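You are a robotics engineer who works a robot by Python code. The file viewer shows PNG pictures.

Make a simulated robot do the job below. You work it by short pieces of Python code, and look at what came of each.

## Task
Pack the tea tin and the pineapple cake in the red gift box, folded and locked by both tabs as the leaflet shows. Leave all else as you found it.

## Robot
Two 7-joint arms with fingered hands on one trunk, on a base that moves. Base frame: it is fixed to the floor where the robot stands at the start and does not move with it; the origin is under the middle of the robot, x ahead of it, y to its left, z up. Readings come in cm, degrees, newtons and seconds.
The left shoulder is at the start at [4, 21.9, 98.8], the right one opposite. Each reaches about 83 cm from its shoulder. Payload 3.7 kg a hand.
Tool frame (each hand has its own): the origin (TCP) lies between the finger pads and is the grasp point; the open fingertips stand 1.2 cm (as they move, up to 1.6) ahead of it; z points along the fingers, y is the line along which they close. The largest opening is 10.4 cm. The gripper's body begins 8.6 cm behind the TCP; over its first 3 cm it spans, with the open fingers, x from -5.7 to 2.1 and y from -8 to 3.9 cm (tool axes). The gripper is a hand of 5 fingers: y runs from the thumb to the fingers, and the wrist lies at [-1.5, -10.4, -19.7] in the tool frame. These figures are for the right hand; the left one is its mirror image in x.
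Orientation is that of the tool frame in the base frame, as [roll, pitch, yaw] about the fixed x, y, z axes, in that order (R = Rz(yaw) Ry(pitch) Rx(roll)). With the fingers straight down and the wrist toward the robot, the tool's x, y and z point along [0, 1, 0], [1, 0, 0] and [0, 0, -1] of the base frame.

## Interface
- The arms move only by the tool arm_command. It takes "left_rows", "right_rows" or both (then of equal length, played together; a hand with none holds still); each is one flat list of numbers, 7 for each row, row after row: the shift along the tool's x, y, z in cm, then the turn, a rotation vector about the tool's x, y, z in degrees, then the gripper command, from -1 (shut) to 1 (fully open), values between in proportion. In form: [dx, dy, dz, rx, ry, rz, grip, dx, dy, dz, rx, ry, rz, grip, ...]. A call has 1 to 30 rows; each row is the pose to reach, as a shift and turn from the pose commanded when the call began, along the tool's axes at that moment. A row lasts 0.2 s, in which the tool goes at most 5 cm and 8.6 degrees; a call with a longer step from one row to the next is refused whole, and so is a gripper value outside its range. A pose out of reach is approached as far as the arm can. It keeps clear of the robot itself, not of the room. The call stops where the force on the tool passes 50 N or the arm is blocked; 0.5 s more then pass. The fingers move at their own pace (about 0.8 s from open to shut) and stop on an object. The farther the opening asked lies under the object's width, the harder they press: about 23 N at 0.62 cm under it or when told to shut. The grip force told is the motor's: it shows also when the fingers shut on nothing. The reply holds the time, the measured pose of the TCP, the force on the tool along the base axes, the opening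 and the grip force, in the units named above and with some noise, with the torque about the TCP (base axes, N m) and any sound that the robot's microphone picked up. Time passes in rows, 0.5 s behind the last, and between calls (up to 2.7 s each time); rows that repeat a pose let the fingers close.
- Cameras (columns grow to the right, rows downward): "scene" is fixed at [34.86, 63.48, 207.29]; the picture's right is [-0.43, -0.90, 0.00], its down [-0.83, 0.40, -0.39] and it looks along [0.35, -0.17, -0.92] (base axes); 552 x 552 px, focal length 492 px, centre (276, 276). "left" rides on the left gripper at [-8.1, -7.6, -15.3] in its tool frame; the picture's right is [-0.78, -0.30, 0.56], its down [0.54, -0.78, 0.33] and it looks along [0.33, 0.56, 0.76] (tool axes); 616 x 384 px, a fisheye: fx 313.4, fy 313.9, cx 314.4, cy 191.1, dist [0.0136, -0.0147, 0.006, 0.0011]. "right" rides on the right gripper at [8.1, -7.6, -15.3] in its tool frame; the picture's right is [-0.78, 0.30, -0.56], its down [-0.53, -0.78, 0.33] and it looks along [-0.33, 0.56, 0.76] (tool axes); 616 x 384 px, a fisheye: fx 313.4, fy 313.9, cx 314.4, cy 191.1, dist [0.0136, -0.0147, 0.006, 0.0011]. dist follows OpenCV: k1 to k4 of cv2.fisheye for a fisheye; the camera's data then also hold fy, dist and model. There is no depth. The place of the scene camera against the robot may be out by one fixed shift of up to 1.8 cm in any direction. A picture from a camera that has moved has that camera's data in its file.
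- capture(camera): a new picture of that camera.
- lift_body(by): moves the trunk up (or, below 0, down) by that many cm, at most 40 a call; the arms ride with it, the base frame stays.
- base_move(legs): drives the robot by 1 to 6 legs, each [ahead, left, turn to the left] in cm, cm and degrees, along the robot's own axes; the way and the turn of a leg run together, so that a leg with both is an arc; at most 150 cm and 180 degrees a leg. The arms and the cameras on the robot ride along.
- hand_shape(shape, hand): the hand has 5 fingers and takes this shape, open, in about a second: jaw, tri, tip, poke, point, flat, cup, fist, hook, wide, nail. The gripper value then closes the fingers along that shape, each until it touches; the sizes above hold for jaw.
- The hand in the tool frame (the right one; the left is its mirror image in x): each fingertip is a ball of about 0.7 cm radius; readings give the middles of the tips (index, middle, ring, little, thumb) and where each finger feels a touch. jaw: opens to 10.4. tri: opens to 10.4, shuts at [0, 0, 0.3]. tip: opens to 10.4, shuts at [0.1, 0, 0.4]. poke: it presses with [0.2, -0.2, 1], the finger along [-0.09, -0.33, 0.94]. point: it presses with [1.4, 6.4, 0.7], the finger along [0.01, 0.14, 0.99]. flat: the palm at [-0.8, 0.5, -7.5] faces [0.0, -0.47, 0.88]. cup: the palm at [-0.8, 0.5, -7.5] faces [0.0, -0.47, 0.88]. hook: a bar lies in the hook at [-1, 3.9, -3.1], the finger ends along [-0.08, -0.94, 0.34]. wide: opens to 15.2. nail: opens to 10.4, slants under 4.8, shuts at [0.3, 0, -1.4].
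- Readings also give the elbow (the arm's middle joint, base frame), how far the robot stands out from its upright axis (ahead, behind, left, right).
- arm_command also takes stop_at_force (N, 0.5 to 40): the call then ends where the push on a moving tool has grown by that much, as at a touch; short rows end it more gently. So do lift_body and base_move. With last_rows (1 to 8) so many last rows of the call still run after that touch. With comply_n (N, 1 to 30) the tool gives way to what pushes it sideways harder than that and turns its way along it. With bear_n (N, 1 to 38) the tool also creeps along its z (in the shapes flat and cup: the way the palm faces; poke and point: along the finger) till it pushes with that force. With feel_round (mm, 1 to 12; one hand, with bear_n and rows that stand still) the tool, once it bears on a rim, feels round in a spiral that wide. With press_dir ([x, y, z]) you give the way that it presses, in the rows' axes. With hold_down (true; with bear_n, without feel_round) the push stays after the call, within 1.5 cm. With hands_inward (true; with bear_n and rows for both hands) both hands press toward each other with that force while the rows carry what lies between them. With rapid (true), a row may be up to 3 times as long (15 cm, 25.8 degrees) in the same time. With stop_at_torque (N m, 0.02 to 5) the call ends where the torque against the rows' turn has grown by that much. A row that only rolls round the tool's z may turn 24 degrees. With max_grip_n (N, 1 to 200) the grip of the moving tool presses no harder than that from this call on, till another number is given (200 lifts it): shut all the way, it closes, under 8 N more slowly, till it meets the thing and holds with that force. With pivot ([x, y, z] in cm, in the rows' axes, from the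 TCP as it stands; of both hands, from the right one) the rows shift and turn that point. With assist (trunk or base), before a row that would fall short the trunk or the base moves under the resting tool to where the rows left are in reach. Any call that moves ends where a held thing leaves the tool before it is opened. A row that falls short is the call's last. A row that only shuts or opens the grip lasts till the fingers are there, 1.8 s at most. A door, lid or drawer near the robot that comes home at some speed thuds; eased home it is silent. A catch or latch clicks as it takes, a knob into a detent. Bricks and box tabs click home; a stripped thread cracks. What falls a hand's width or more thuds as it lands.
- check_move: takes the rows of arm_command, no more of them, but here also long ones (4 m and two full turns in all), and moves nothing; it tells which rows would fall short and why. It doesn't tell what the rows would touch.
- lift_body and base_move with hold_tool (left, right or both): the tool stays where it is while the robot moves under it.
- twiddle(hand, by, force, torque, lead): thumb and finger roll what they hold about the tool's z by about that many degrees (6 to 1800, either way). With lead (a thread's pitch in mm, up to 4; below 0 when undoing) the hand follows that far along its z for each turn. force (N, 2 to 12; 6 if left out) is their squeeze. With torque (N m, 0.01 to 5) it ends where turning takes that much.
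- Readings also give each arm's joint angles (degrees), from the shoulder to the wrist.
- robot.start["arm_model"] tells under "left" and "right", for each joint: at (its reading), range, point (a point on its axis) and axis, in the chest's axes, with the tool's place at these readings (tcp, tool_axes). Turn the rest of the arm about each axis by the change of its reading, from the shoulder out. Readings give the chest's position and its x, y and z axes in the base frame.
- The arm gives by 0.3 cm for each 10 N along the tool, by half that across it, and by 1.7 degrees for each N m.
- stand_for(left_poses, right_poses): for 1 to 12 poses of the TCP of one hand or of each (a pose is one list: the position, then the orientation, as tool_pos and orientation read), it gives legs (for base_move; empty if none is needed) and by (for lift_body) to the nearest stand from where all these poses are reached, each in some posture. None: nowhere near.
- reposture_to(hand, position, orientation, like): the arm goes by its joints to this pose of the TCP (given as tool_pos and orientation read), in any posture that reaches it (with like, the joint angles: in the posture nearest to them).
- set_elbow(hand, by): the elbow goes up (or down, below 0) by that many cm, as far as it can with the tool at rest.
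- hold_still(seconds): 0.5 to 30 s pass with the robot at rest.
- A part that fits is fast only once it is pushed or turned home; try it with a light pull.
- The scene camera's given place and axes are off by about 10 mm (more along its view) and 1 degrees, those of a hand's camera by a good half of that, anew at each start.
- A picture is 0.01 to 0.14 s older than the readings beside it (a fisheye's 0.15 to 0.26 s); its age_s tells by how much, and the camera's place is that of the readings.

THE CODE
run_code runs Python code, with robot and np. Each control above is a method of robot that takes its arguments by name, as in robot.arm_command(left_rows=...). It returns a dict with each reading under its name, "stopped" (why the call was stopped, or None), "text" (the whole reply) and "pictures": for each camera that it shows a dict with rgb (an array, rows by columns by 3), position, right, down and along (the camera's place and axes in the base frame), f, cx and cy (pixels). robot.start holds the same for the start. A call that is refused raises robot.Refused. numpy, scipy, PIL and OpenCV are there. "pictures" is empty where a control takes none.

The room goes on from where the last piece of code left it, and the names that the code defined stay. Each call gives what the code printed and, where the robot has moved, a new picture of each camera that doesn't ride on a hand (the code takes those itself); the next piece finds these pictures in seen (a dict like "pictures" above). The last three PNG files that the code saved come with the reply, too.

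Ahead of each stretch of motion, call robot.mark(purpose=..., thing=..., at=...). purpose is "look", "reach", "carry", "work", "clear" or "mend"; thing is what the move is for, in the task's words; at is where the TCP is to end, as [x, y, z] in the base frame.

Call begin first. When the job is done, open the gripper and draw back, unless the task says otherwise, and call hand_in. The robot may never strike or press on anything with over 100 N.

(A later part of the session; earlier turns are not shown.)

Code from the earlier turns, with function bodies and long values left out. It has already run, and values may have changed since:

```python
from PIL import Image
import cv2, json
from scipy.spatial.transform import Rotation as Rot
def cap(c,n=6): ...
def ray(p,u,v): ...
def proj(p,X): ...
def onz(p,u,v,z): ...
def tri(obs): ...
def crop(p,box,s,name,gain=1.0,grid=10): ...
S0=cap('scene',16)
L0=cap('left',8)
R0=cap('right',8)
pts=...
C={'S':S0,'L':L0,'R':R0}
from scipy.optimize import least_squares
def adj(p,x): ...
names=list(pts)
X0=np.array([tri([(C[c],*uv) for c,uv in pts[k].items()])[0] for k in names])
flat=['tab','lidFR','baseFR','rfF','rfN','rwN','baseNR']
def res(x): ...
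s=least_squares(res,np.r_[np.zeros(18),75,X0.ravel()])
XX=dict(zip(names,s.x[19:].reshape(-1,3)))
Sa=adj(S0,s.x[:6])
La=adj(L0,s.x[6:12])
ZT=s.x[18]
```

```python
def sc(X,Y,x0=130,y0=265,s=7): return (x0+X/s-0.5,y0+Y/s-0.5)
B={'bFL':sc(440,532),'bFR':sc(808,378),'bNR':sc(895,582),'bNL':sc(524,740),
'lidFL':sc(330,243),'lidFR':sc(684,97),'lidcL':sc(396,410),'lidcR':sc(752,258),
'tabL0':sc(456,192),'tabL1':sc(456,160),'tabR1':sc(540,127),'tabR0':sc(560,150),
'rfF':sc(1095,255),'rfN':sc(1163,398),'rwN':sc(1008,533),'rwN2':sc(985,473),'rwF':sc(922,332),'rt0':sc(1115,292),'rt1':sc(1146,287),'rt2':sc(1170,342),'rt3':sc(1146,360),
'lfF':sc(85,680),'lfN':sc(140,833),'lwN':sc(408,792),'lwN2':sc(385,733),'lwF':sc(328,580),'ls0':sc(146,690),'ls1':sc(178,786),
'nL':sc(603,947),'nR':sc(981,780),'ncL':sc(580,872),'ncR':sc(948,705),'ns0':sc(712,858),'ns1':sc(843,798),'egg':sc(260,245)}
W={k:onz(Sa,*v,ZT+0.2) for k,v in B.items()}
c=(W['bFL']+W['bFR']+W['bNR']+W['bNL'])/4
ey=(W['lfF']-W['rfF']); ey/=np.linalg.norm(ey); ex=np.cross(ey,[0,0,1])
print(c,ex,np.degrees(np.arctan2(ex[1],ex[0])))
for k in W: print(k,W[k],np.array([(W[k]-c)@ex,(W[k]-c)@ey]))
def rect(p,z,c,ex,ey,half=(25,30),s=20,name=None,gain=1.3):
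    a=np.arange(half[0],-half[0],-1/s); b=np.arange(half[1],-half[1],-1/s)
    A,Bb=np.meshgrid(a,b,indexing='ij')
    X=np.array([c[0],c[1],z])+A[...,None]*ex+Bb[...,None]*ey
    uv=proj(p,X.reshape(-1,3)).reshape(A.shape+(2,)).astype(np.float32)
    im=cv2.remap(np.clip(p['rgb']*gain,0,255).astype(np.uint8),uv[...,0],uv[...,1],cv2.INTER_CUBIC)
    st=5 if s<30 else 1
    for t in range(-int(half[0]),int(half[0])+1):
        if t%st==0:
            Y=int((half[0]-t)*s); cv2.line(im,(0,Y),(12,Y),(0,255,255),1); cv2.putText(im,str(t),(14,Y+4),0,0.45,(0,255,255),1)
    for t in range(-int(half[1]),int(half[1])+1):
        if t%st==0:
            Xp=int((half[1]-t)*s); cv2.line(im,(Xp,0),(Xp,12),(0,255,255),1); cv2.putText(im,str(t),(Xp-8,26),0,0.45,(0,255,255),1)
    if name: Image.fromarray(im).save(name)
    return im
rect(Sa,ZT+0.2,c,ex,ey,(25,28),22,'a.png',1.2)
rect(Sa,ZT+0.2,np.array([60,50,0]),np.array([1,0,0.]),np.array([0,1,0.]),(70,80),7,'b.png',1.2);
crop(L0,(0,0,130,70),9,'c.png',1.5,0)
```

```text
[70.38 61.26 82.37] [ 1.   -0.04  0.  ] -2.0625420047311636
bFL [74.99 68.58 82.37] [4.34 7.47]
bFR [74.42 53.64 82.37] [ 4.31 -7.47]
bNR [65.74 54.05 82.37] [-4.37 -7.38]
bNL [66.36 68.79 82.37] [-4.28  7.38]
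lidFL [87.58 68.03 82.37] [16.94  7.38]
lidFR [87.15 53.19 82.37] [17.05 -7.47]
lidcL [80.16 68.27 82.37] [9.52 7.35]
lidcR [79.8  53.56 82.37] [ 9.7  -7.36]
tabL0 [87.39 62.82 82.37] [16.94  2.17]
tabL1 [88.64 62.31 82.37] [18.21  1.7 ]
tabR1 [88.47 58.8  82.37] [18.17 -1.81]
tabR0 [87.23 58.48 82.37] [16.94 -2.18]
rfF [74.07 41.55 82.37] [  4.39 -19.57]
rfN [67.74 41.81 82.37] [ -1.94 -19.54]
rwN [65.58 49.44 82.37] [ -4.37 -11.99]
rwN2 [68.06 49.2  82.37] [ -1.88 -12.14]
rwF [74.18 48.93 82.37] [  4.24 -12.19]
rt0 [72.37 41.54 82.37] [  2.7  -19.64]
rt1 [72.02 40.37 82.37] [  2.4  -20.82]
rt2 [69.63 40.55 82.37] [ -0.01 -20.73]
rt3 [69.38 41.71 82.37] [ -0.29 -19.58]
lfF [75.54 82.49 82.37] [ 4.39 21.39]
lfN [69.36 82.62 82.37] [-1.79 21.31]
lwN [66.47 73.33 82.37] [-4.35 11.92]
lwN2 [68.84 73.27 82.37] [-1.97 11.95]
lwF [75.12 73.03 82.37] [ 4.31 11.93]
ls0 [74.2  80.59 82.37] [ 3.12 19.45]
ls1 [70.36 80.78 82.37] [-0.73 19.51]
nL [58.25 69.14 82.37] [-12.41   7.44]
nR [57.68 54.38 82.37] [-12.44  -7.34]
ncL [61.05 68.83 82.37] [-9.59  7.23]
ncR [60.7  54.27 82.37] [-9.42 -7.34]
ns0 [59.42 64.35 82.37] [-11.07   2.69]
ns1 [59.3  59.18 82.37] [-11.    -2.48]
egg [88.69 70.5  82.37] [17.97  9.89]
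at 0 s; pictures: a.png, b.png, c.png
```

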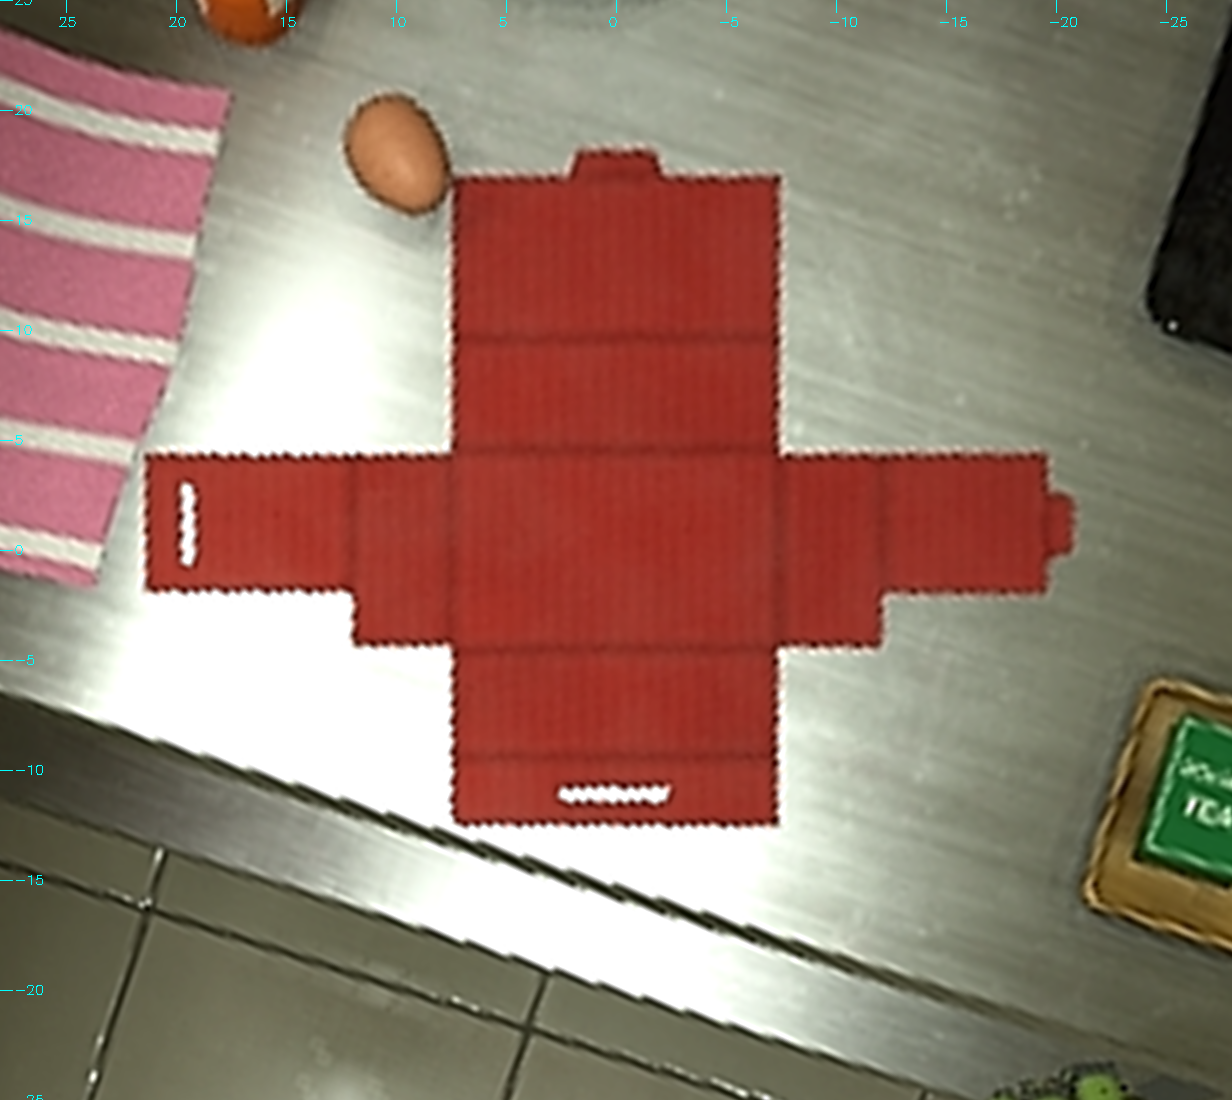

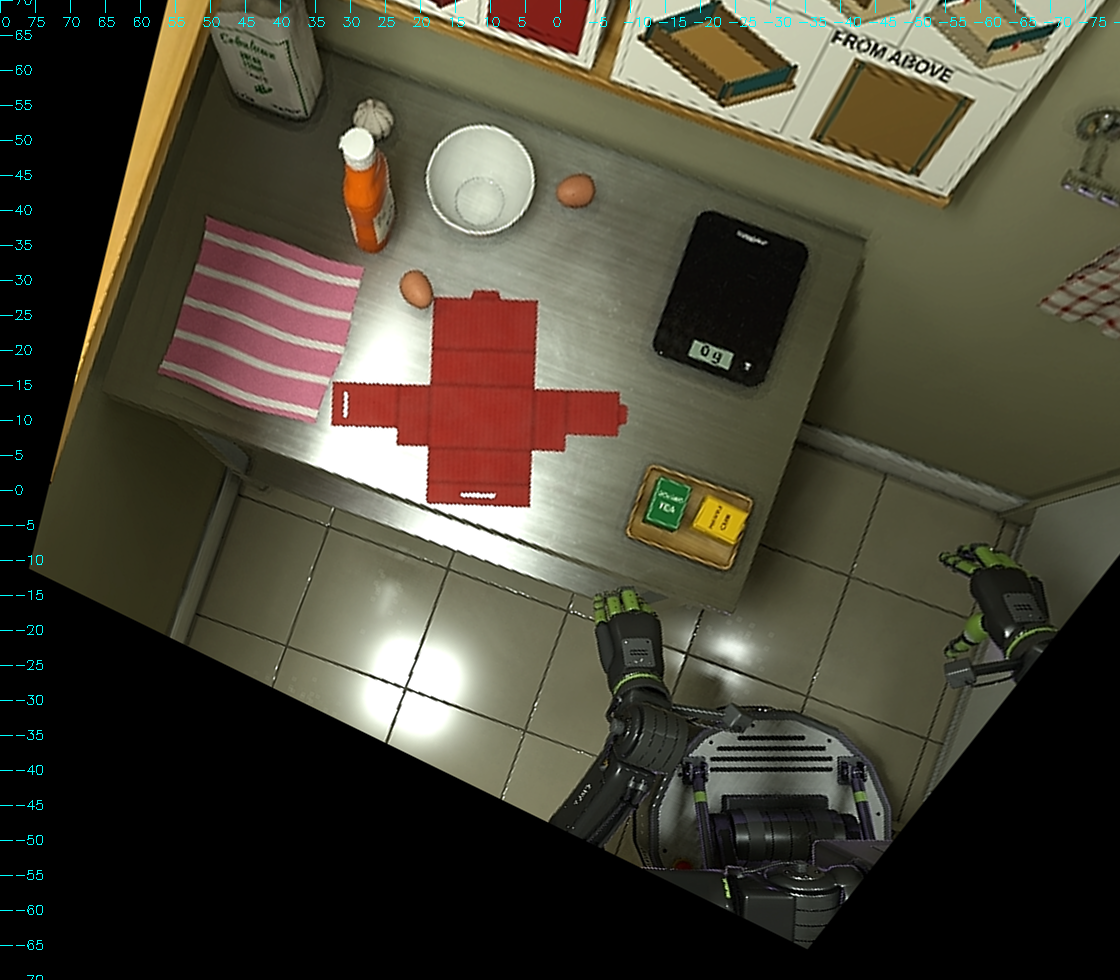

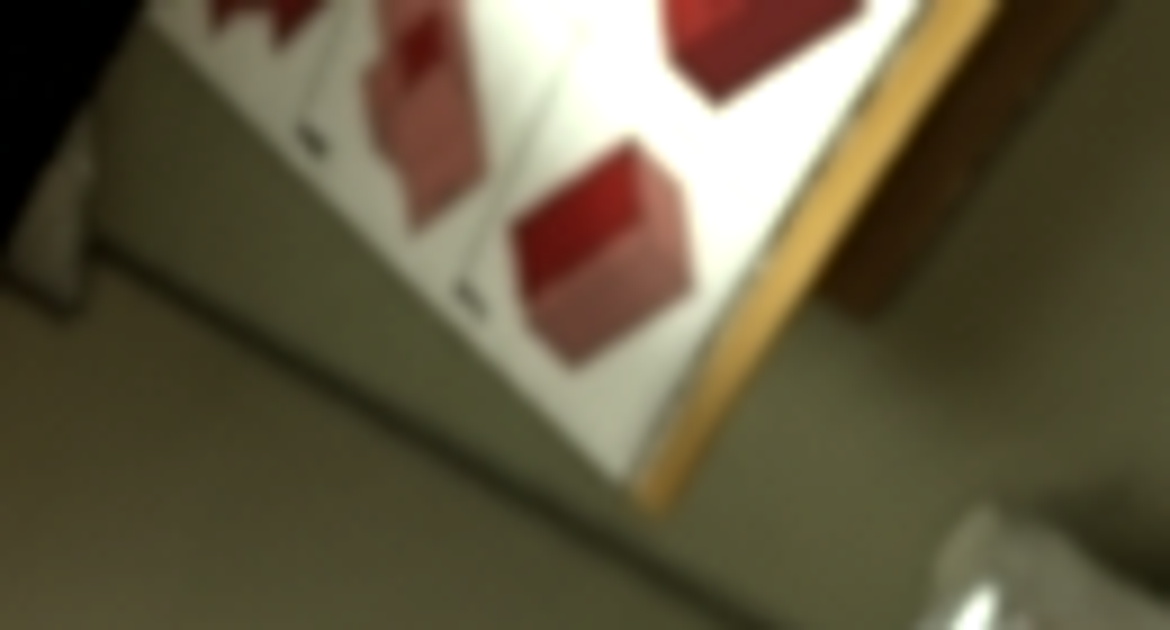

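```python
for n,uv,z in [('tableNL',(18,425),ZT),('tableFL',(28,213),ZT),('tableFR',(361,191),ZT),('edge',(200,402),ZT),('baseboard1',(111,435),0),('baseboard2',(111,550),0),
   ('basefront',(470,414),22),('baseleft',(413,470),22),('basefl',(428,432),22),('basefront30',(470,414),30),('baseleft30',(413,470),30),('wood1',(43,45),160),('wood2',(0,490),160),('wood1',(43,45),140),('wood2',(0,490),140),('bottle',(133,287),ZT),('bottletop',(113,251),ZT+19),('bowl',(180,250),ZT),('bowlrim',(185,264),ZT+7),('egg',(167,299),ZT+2.1)]:
    print(n,onz(Sa,*uv,z))
print(onz(La,265,383,0),onz(La,272,335,0))
def Rrpy(o): return Rot.from_euler('xyz',o,degrees=True).as_matrix()
def rpy(R): return Rot.from_matrix(R).as_euler('xyz',degrees=True)
def Rz(a): return Rot.from_euler('z',a,degrees=True).as_matrix()
def Rax(v,a): v=np.array(v,float); return Rot.from_rotvec(v/np.linalg.norm(v)*np.radians(a)).as_matrix()
RD=Rrpy([180,0,90])
print(RD)
print(robot.stand_for(left_poses=[[70,80,84,180,0,90],[70,60,90,180,0,30],[86,60,84,180,0,90]],right_poses=[[57.6,35.3,84,180,0,160],[55.3,28,84,180,0,70],[70,61,84,180,0,90],[87,60,84,180,0,180],[58,61,84,180,0,90]]))
crop(S0,(300,380,552,552),5,'a.png',1.6)
crop(R0,(250,120,616,384),3,'b.png',2.0)
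print([m for m in dir(robot) if not m.startswith('_')])
```

```text
tableNL [ 74.09 115.31  82.17]
tableFL [131.99  97.32  82.17]
tableFR [95.55  5.7  82.17]
edge [59.51 72.89 82.17]
baseboard1 [ 79.73 116.08   0.  ]
baseboard2 [ 40.7  129.24   0.  ]
basefront [ 24.03 -10.21  22.  ]
baseleft [16.95 18.84 22.  ]
basefl [25.45  7.09 22.  ]
basefront30 [24.47 -7.02 30.  ]
baseleft30 [17.69 20.78 30.  ]
wood1 [ 95.75  68.19 160.  ]
wood2 [ 44.62  86.43 160.  ]
wood1 [121.37  69.96 140.  ]
wood2 [ 48.94  95.79 140.  ]
bottle [96.28 77.51 82.17]
bottletop [ 97.88  76.64 101.17]
bowl [101.12  61.69  82.17]
bowlrim [92.98 62.15 89.17]
egg [87.96 70.27 84.27]
[ 36.48 139.43   0.  ] [ 56.86 127.26   0.  ]
[[ 0.  1.  0.]
 [ 1. -0. -0.]
 [ 0.  0. -1.]]
{'stopped': None, 'text': 'legs: [[30.0, 67.5, 0.0]]\nby: 20.0', 'legs': [[30.0, 67.5, 0.0]], 'by': 20.0, 'pictures': {}}
['Refused', 'start']
at 0 s; pictures: scene, a.png, b.png
```

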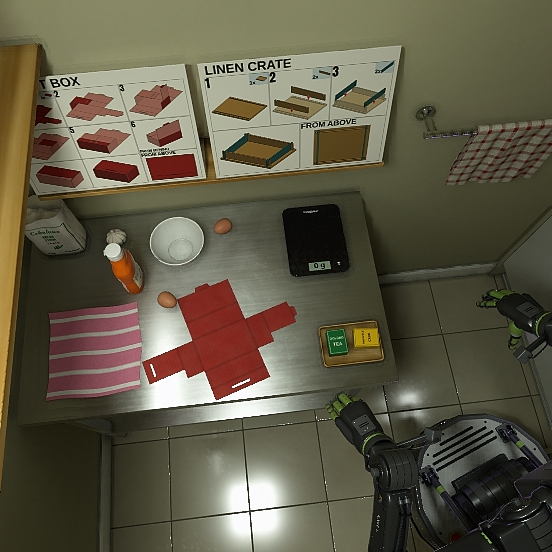

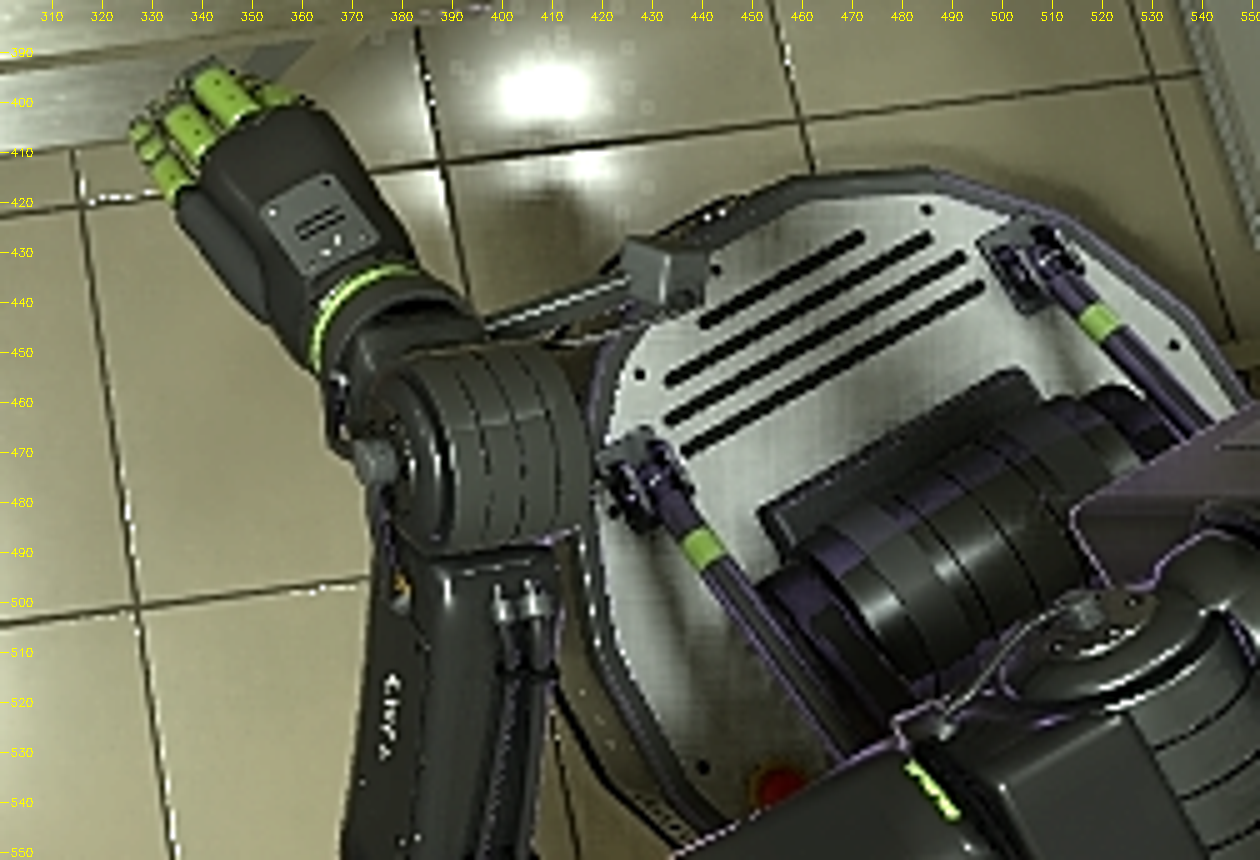

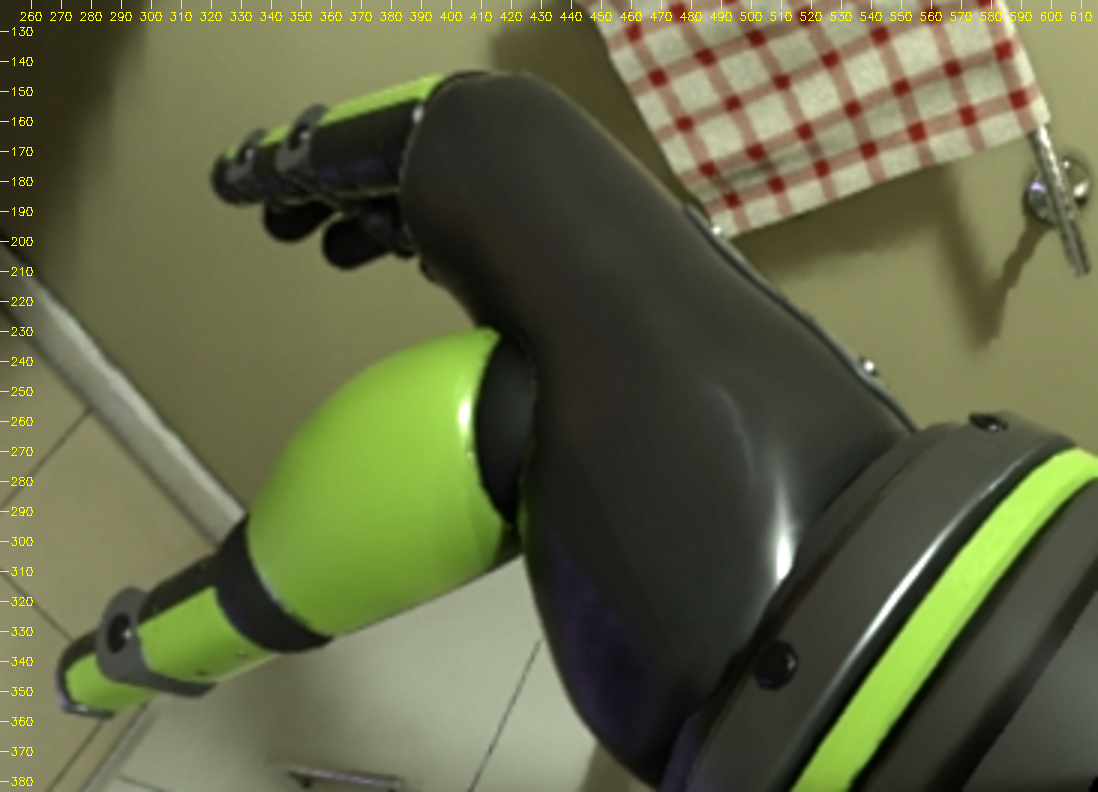

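```python
AM=robot.start['arm_model']
def fk(h,q,full=False):
    m=AM[h]; R=np.eye(3); t=np.zeros(3); pts=[]; axs=[]
    for i in range(7):
        a=np.array(m['axis'][i]); a=a/np.linalg.norm(a); p=np.array(m['point'][i])
        pts.append(R@p+t); axs.append(R@a)
        th=np.radians(q[i]-m['at'][i]); K=np.array([[0,-a[2],a[1]],[a[2],0,-a[0]],[-a[1],a[0],0]])
        Ri=np.eye(3)+np.sin(th)*K+(1-np.cos(th))*K@K
        t=R@(p-Ri@p)+t; R=R@Ri
    P=R@np.array(m['tcp'])+t; Rt=R@np.array(m['tool_axes']).T
    return (P,Rt,np.array(pts),np.array(axs)) if full else (P,Rt)
def ik(h,P,R,q0,it=60,center=0.02):
    rg=np.array(AM[h]['range']); q=np.array(q0,float); mid=rg.mean(1); hw=(rg[:,1]-rg[:,0])/2
    for k in range(it):
        p,r,pts,axs=fk(h,q,True)
        e=np.r_[(P-p)/20,Rot.from_matrix(R@r.T).as_rotvec()]
        J=np.vstack([np.cross(axs,p-pts).T/20,axs.T])
        Jp=J.T@np.linalg.inv(J@J.T+1e-3*np.eye(6))
        g=-((q-mid)/hw)**5*center*10*(k<it-8)
        dq=Jp@e+(np.eye(7)-Jp@J)@g
        n=np.abs(dq).max()
        if n>0.3: dq*=0.3/n
        q=np.clip(q+np.degrees(dq),rg[:,0],rg[:,1])
    p,r,pts,axs=fk(h,q,True)
    return q,np.linalg.norm(P-p)+np.degrees(np.linalg.norm(Rot.from_matrix(R@r.T).as_rotvec()))/5,np.minimum(q-rg[:,0],rg[:,1]-q).min(),pts[3]
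def Ry_(yaw): return Rrpy([180,0,yaw])
tests=[('right','tin',[57.6,35.3,84.5],Ry_(71)),('right','cake',[55.3,28,84.5],Ry_(155)),('right','place',[70,65,84.5],Ry_(88)),
('right','rtab',[71,41,82.5],Ry_(88)),('right','rtab180',[71,41,82.5],Ry_(178)),('right','lidtab',[88,60.6,82.5],Ry_(178)),('right','lidtab90',[88,60.6,82.5],Ry_(88)),('right','mid',[71,57,88],Ry_(160)),
('right','midtilt',[71,57,88],Rax([1,0,0],40)@Ry_(88)),('right','lip',[58.5,61,82.5],Ry_(88)),('right','lip',[58.5,61,82.5],Rax([0,1,0],-40)@Ry_(88)),
('left','lflap',[72,81,82.5],Ry_(88)),('left','lflap0',[72,81,82.5],Ry_(0)),('left','mid',[72,64,88],Ry_(88)),('left','midtilt',[72,64,88],Rax([1,0,0],-40)@Ry_(88)),('left','mid0',[72,64,88],Ry_(20)),('left','front',[63,62,83],Ry_(45))]
for st in [(20,61,-5,8),(20,61,-5,16),(20,61,-5,22),(16,61,-2,16),(21,64,-10,16)]:
    print(st); ch=np.array([st[0],st[1],98.8+st[3]]); Rb=Rz(st[2])
    for h,n,P_,R_ in tests:
        q,e,m,el=ik(h,Rb.T@(np.array(P_)-ch),Rb.T@R_,AM[h]['at'] if h=='left' else [40,50,-30,90,-80,70,-30])
        print('  ',h,n,q.round(),round(e,2),round(m),(Rb@el+ch).round())
```

```text
(20, 61, -5, 8)
   right tin [  87.   62.  -93.  139. -132.   88.  -88.] 0.0 5 [ 36.  10. 106.]
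   right cake [ 44.  80. -44. 114. -71.  65. 135.] 0.0 30 [ 25.   7. 103.]
   right place [ 100.    3. -106.   92. -119.   74.  -86.] 0.0 26 [ 53.  36. 112.]
   right rtab [  88.   45.  -96.  109. -129.   68. -109.] 0.0 35 [ 44.  16. 106.]
   right rtab180 [ 75.  39. -73.  75. -71.  75. 118.] 0.0 40 [ 46.  18. 101.]
   right lidtab [ 83. -13. -53.   6. -94.  75.  99.] 6.68 4 [ 53.  45. 104.]
   right lidtab90 [  88.   -9. -100.   34. -111.   56. -130.] 0.0 14 [ 53.  43. 106.]
   right mid [  71.   21.  -59.   86. -100.   76.  162.] 0.0 10 [50. 27. 98.]
   right midtilt [  71.   38.  -75.  108. -126.   51.  -95.] 0.0 36 [45. 19. 99.]
   right lip [ 104.    8. -111.  120. -123.   81.  -64.] 0.0 24 [ 53.  33. 114.]
   right lip [ 108.  -21. -137.  127. -146.  109.  -19.] 0.0 2 [ 51.  49. 114.]
   left lflap [-54. 135.  32. 115.  55. -42.  90.] 0.0 12 [ 47. 102. 119.]
   left lflap0 [-66. 133.  44.  82. 153. -53. -84.] 1.64 0 [ 49. 103. 115.]
   left mid [-66. 147.  64. 108.  65. -66.  92.] 5.73 0 [ 53.  96. 117.]
   left midtilt [-65. 137.  47. 115.  34. -23. 132.] 0.0 1 [ 50. 101. 116.]
   left mid0 [-66. 146.  56.  94. 125. -35. -24.] 0.0 0 [ 53.  96. 117.]
   left front [-65. 147.  52. 122.  56. -36.  70.] 0.84 0 [ 52.  96. 118.]
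(20, 61, -5, 16)
   right tin [  69.   61.  -92.  134. -149.   84.  -86.] 0.0 10 [ 36.  11. 109.]
   right cake [ 31.  77. -43. 110. -77.  57. 129.] 0.0 34 [ 25.   8. 108.]
   right place [  90.    2. -110.   89. -129.   71.  -82.] 0.0 25 [ 54.  37. 114.]
   right rtab [  77.   43.  -97.  105. -140.   63. -106.] 0.0 24 [ 44.  17. 109.]
   right rtab180 [ 65.  36. -69.  70. -77.  72. 112.] 0.0 43 [ 45.  20. 104.]
   right lidtab [ 76. -15. -50.   2. -99.  71.  94.] 9.01 0 [ 52.  46. 109.]
   right lidtab90 [  79.  -14. -102.   22. -113.   48. -132.] 0.0 9 [ 52.  46. 109.]
   right mid [  58.   18.  -53.   84. -110.   75.  155.] 0.0 17 [48. 28. 99.]
   right midtilt [  58.   36.  -72.  104. -135.   46.  -98.] 0.0 29 [ 44.  20. 101.]
   right lip [  91.    7. -116.  116. -137.   81.  -62.] 0.0 27 [ 53.  34. 114.]
   right lip [  90.  -20. -146.  116. -157.  112.  -22.] 0.0 1 [ 52.  48. 113.]
   left lflap [-66. 139.  30. 111.  37. -39. 106.] 0.05 0 [ 51. 100. 123.]
   left lflap0 [ 50.  46. -49.  77.  96. -78. -67.] 0.0 37 [ 46. 102. 101.]
   left mid [-66. 147.  54. 108.  55. -59. 104.] 11.65 0 [ 53.  96. 125.]
   left midtilt [-66. 142.  40. 111.  -0. -24. 163.] 7.31 0 [ 52.  98. 124.]
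   left mid0 [-66. 147.  47.  93. 130. -23. -31.] 6.74 0 [ 53.  96. 125.]
   left front [-66. 147.  43. 119.  32. -33.  89.] 9.4 0 [ 53.  96. 125.]
(20, 61, -5, 22)
   right tin [  59.   58.  -93.  128. -159.   79.  -84.] 0.0 5 [ 35.  11. 111.]
   right cake [ 24.  72. -44. 105. -81.  53. 125.] 0.0 39 [ 25.   9. 111.]
   right place [  82.    0. -112.   84. -136.   68.  -81.] 0.0 23 [ 53.  38. 116.]
   right rtab [  70.   41.  -98.   99. -147.   58. -104.] 0.0 17 [ 44.  18. 112.]
   right rtab180 [ 58.  32. -66.  63. -80.  70. 105.] 0.0 45 [ 45.  21. 107.]
   right lidtab [  71.  -15.  -51.    2. -100.   67.   91.] 10.82 0 [ 52.  46. 112.]
   right lidtab90 [  70.  -23. -105.    2. -106.   40. -143.] 1.65 0 [ 50.  50. 111.]
   right mid [  51.   17.  -53.   80. -113.   70.  150.] 0.0 22 [ 46.  29. 103.]
   right midtilt [  49.   34.  -70.   98. -140.   41. -103.] 0.0 24 [ 42.  21. 103.]
   right lip [  82.    7. -120.  110. -146.   80.  -62.] 0.0 18 [ 53.  34. 115.]
   right lip [  78.  -18. -147.  106. -164.  111.  -25.] 1.76 0 [ 52.  47. 113.]
   left lflap [ 28.  45. -43. 105.  25. -68.  47.] 0.0 39 [ 40. 103. 101.]
   left lflap0 [ 45.  42. -46.  71.  92. -75. -74.] 0.0 40 [ 46. 101. 104.]
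   left mid [-66. 147.  47. 107.  46. -55. 114.] 17.71 0 [ 53.  96. 131.]
   left midtilt [-66. 146.  37. 108. -15. -29. 172.] 15.99 0 [ 52.  97. 130.]
   left mid0 [-66. 147.  43.  91. 133. -16. -36.] 13.97 0 [ 53.  96. 131.]
   left front [-66. 147.  37. 116.  15. -33. 105.] 17.54 0 [ 53.  96. 131.]
(16, 61, -2, 16)
   right tin [  70.   61.  -91.  129. -146.   81.  -88.] 0.0 15 [ 34.  11. 109.]
   right cake [ 34.  75. -45. 105. -76.  58. 129.] 0.0 39 [ 25.   8. 108.]
   right place [  89.    4. -109.   82. -128.   68.  -88.] 0.0 27 [ 51.  37. 114.]
   right rtab [  78.   43.  -97.   98. -137.   59. -109.] 0.0 27 [ 43.  18. 110.]
   right rtab180 [ 67.  33. -68.  59. -76.  74. 107.] 0.0 41 [ 44.  22. 105.]
   right lidtab [  71.   -5.  -53.   19. -101.   72.  103.] 12.16 17 [ 49.  42. 106.]
   right lidtab90 [  79.  -11. -105.   22. -109.   46. -133.] 3.11 12 [ 50.  45. 108.]
   right mid [  63.   20.  -57.   75. -104.   71.  151.] 0.0 21 [ 46.  29. 102.]
   right midtilt [  62.   37.  -75.   97. -130.   42. -101.] 0.0 34 [ 42.  20. 103.]
   right lip [  90.   12. -114.  111. -137.   79.  -68.] 0.0 27 [ 50.  33. 114.]
   right lip [  92.  -15. -146.  113. -159.  107.  -24.] 0.0 1 [ 50.  47. 114.]
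   left lflap [-66. 147.  31.  99.  46. -31. 100.] 3.25 0 [ 47.  98. 124.]
   left lflap0 [-66. 147.  39.  65. 164. -52. -99.] 16.05 0 [ 47.  98. 125.]
   left mid [-66. 147.  55.  98.  59. -54.  96.] 17.22 0 [ 47.  98. 125.]
   left midtilt [-66. 147.  45. 100.   7. -16. 156.] 11.87 0 [ 47.  98. 125.]
   left mid0 [-66. 147.  51.  81. 140. -29. -43.] 14.89 0 [ 47.  98. 125.]
   left front [-66. 147.  46. 109.  43. -26.  77.] 13.49 0 [ 47.  98. 125.]
(21, 64, -10, 16)
   right tin [  67.   61.  -89.  132. -148.   80.  -93.] 0.0 12 [ 32.  12. 108.]
   right cake [ 39.  72. -48. 104. -76.  63. 124.] 0.0 40 [ 24.  11. 107.]
   right place [  89.    2. -109.   91. -130.   70.  -85.] 0.0 25 [ 52.  37. 114.]
   right rtab [  78.   41.  -97.  102. -138.   59. -111.] 0.0 26 [ 42.  18. 109.]
   right rtab180 [ 67.  32. -71.  64. -75.  74. 106.] 0.0 41 [ 44.  22. 104.]
   right lidtab [ 76. -17. -51.   2. -99.  73.  92.] 9.51 0 [ 52.  47. 109.]
   right lidtab90 [  79.  -16. -101.   23. -112.   47. -136.] 0.0 7 [ 52.  47. 109.]
   right mid [  61.   18.  -59.   82. -104.   72.  152.] 0.0 20 [ 47.  29. 101.]
   right midtilt [  61.   35.  -75.  102. -130.   43. -104.] 0.0 34 [ 42.  21. 102.]
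   right lip [  90.    9. -116.  118. -139.   80.  -66.] 0.0 25 [ 52.  33. 114.]
   right lip [  90.  -19. -147.  119. -163.  112.  -23.] 0.31 0 [ 52.  48. 113.]
   left lflap [-65. 137.  28. 117.  34. -45. 112.] 0.0 1 [ 54. 102. 124.]
   left lflap0 [ 44.  52. -44.  87.  95. -75. -60.] 0.0 40 [ 48. 106. 101.]
   left mid [-66. 147.  53. 111.  55. -63. 109.] 10.27 0 [ 57.  96. 125.]
   left midtilt [-66. 141.  37. 116.  -1. -31. 167.] 5.17 0 [ 56.  99. 124.]
   left mid0 [-66. 147.  44.  98. 119. -19. -16.] 2.98 0 [ 57.  96. 125.]
   left front [-66. 147.  43. 122.  30. -38.  96.] 9.09 0 [ 57.  96. 125.]
at 0 s; pictures: none, as the robot has not moved
```

```python
ST={}
def upd(r,show=True):
    for k,v in r.items():
        if k not in('pictures','text'): ST[k]=v
    if show: print(r['text'])
    return r
upd(robot.start,False)
robot.mark(purpose='reach',thing='tea tin',at=[57.6,35.3,84.5])
upd(robot.lift_body(by=10),False)
upd(robot.base_move(legs=[[19.0,62.0,-6]]))
L1=cap('left',6); R1=cap('right',6)
crop(L1,(0,0,616,384),2,'a.png',1.4,0); crop(R1,(0,0,616,384),2,'b.png',1.4,0)
```

```text
clock: 5.8
left_tool_pos: [63.08, 100.16, 106.63]
left_orientation: [-180.0, 0.1, 84.9]
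left_ft_force: [0.1, -0.3, -0.4]
left_ft_torque: [0.03, 0.0, 0.03]
left_width: 10.31
left_gripper_force: 0.0
left_shape: jaw
left_fingertips: [[-0.57, 5.76, 0.35], [1.1, 5.9, 0.38], [2.84, 5.94, 0.02], [4.34, 5.63, -1.82], [-0.01, -5.89, 0.18]]
left_joint angles: [8.4, 88.3, 30.6, 113.8, 89.4, -92.5, 22.9]
left_elbow: [32.57, 113.86, 108.91]
right_tool_pos: [64.5, 59.87, 109.22]
right_orientation: [-179.9, 0.0, 84.9]
right_ft_force: [0.4, -0.3, 0.0]
right_ft_torque: [0.04, 0.02, 0.0]
right_width: 10.36
right_gripper_force: 0.0
right_shape: jaw
right_fingertips: [[0.63, 5.79, 0.29], [-1.1, 5.87, 0.41], [-2.83, 5.87, 0.0], [-4.28, 5.78, -1.88], [0.03, -5.94, 0.22]]
right_joint angles: [114.4, 13.3, -76.8, 101.6, -100.1, 102.3, -94.1]
right_elbow: [51.63, 30.86, 122.02]
trunk travel left (down, up): [-32.3, 14.9]
robot x, y, heading: [21.98, 61.21, -5.3]
stands out: [50.1, 38.8, 60.0, 33.0]
chest position: [22.08, 61.08, 108.43]
chest axes: [[0.996, -0.0889, -0.0005], [0.0889, 0.996, -0.0009], [0.0006, 0.0008, 1.0]]
at 6 s; pictures: scene, a.png, b.png
```

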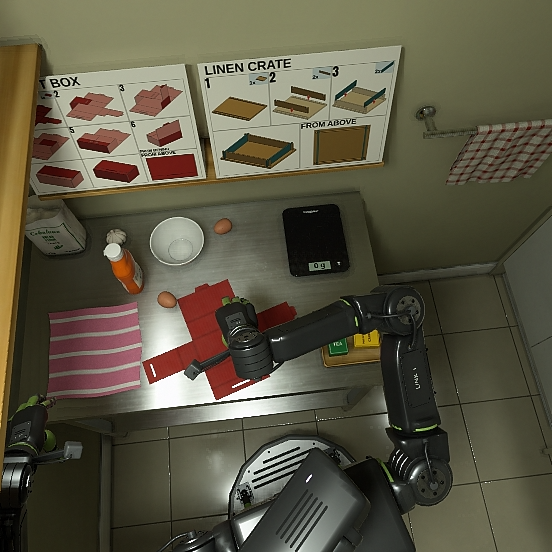

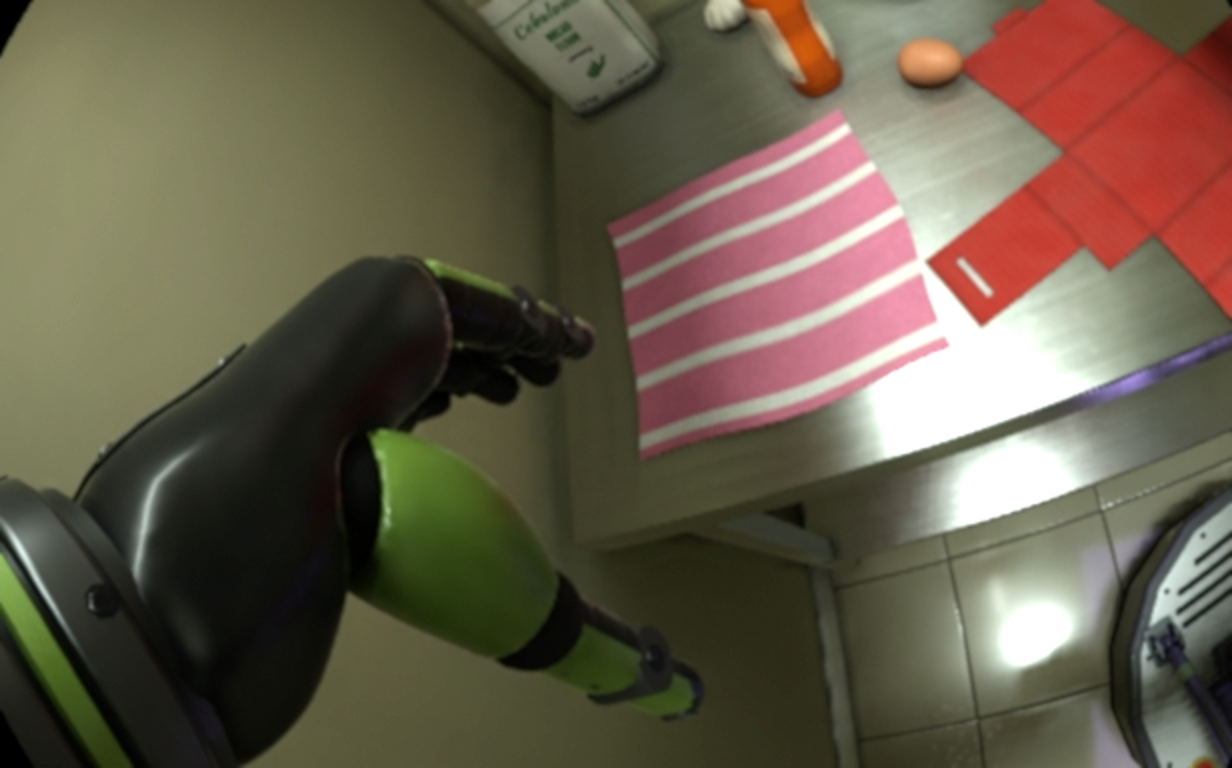

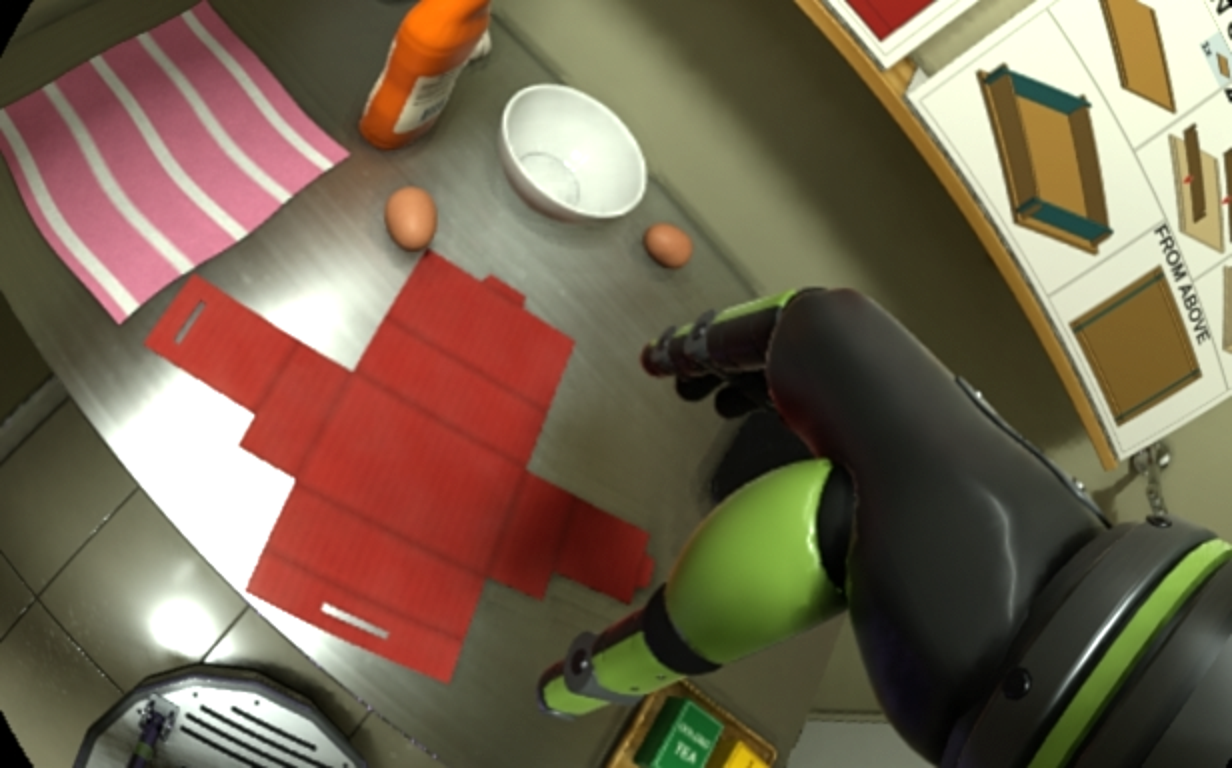

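```python
R1=cap('right',12); L1=cap('left',12)
crop(R1,(60,115,340,350),5,'a.png',1.5)
crop(L1,(450,0,616,175),7,'b.png',1.4)
crop(R1,(295,330,395,384),12,'c.png',2.0)
```

```text
at 6 s; pictures: a.png, b.png, c.png
```

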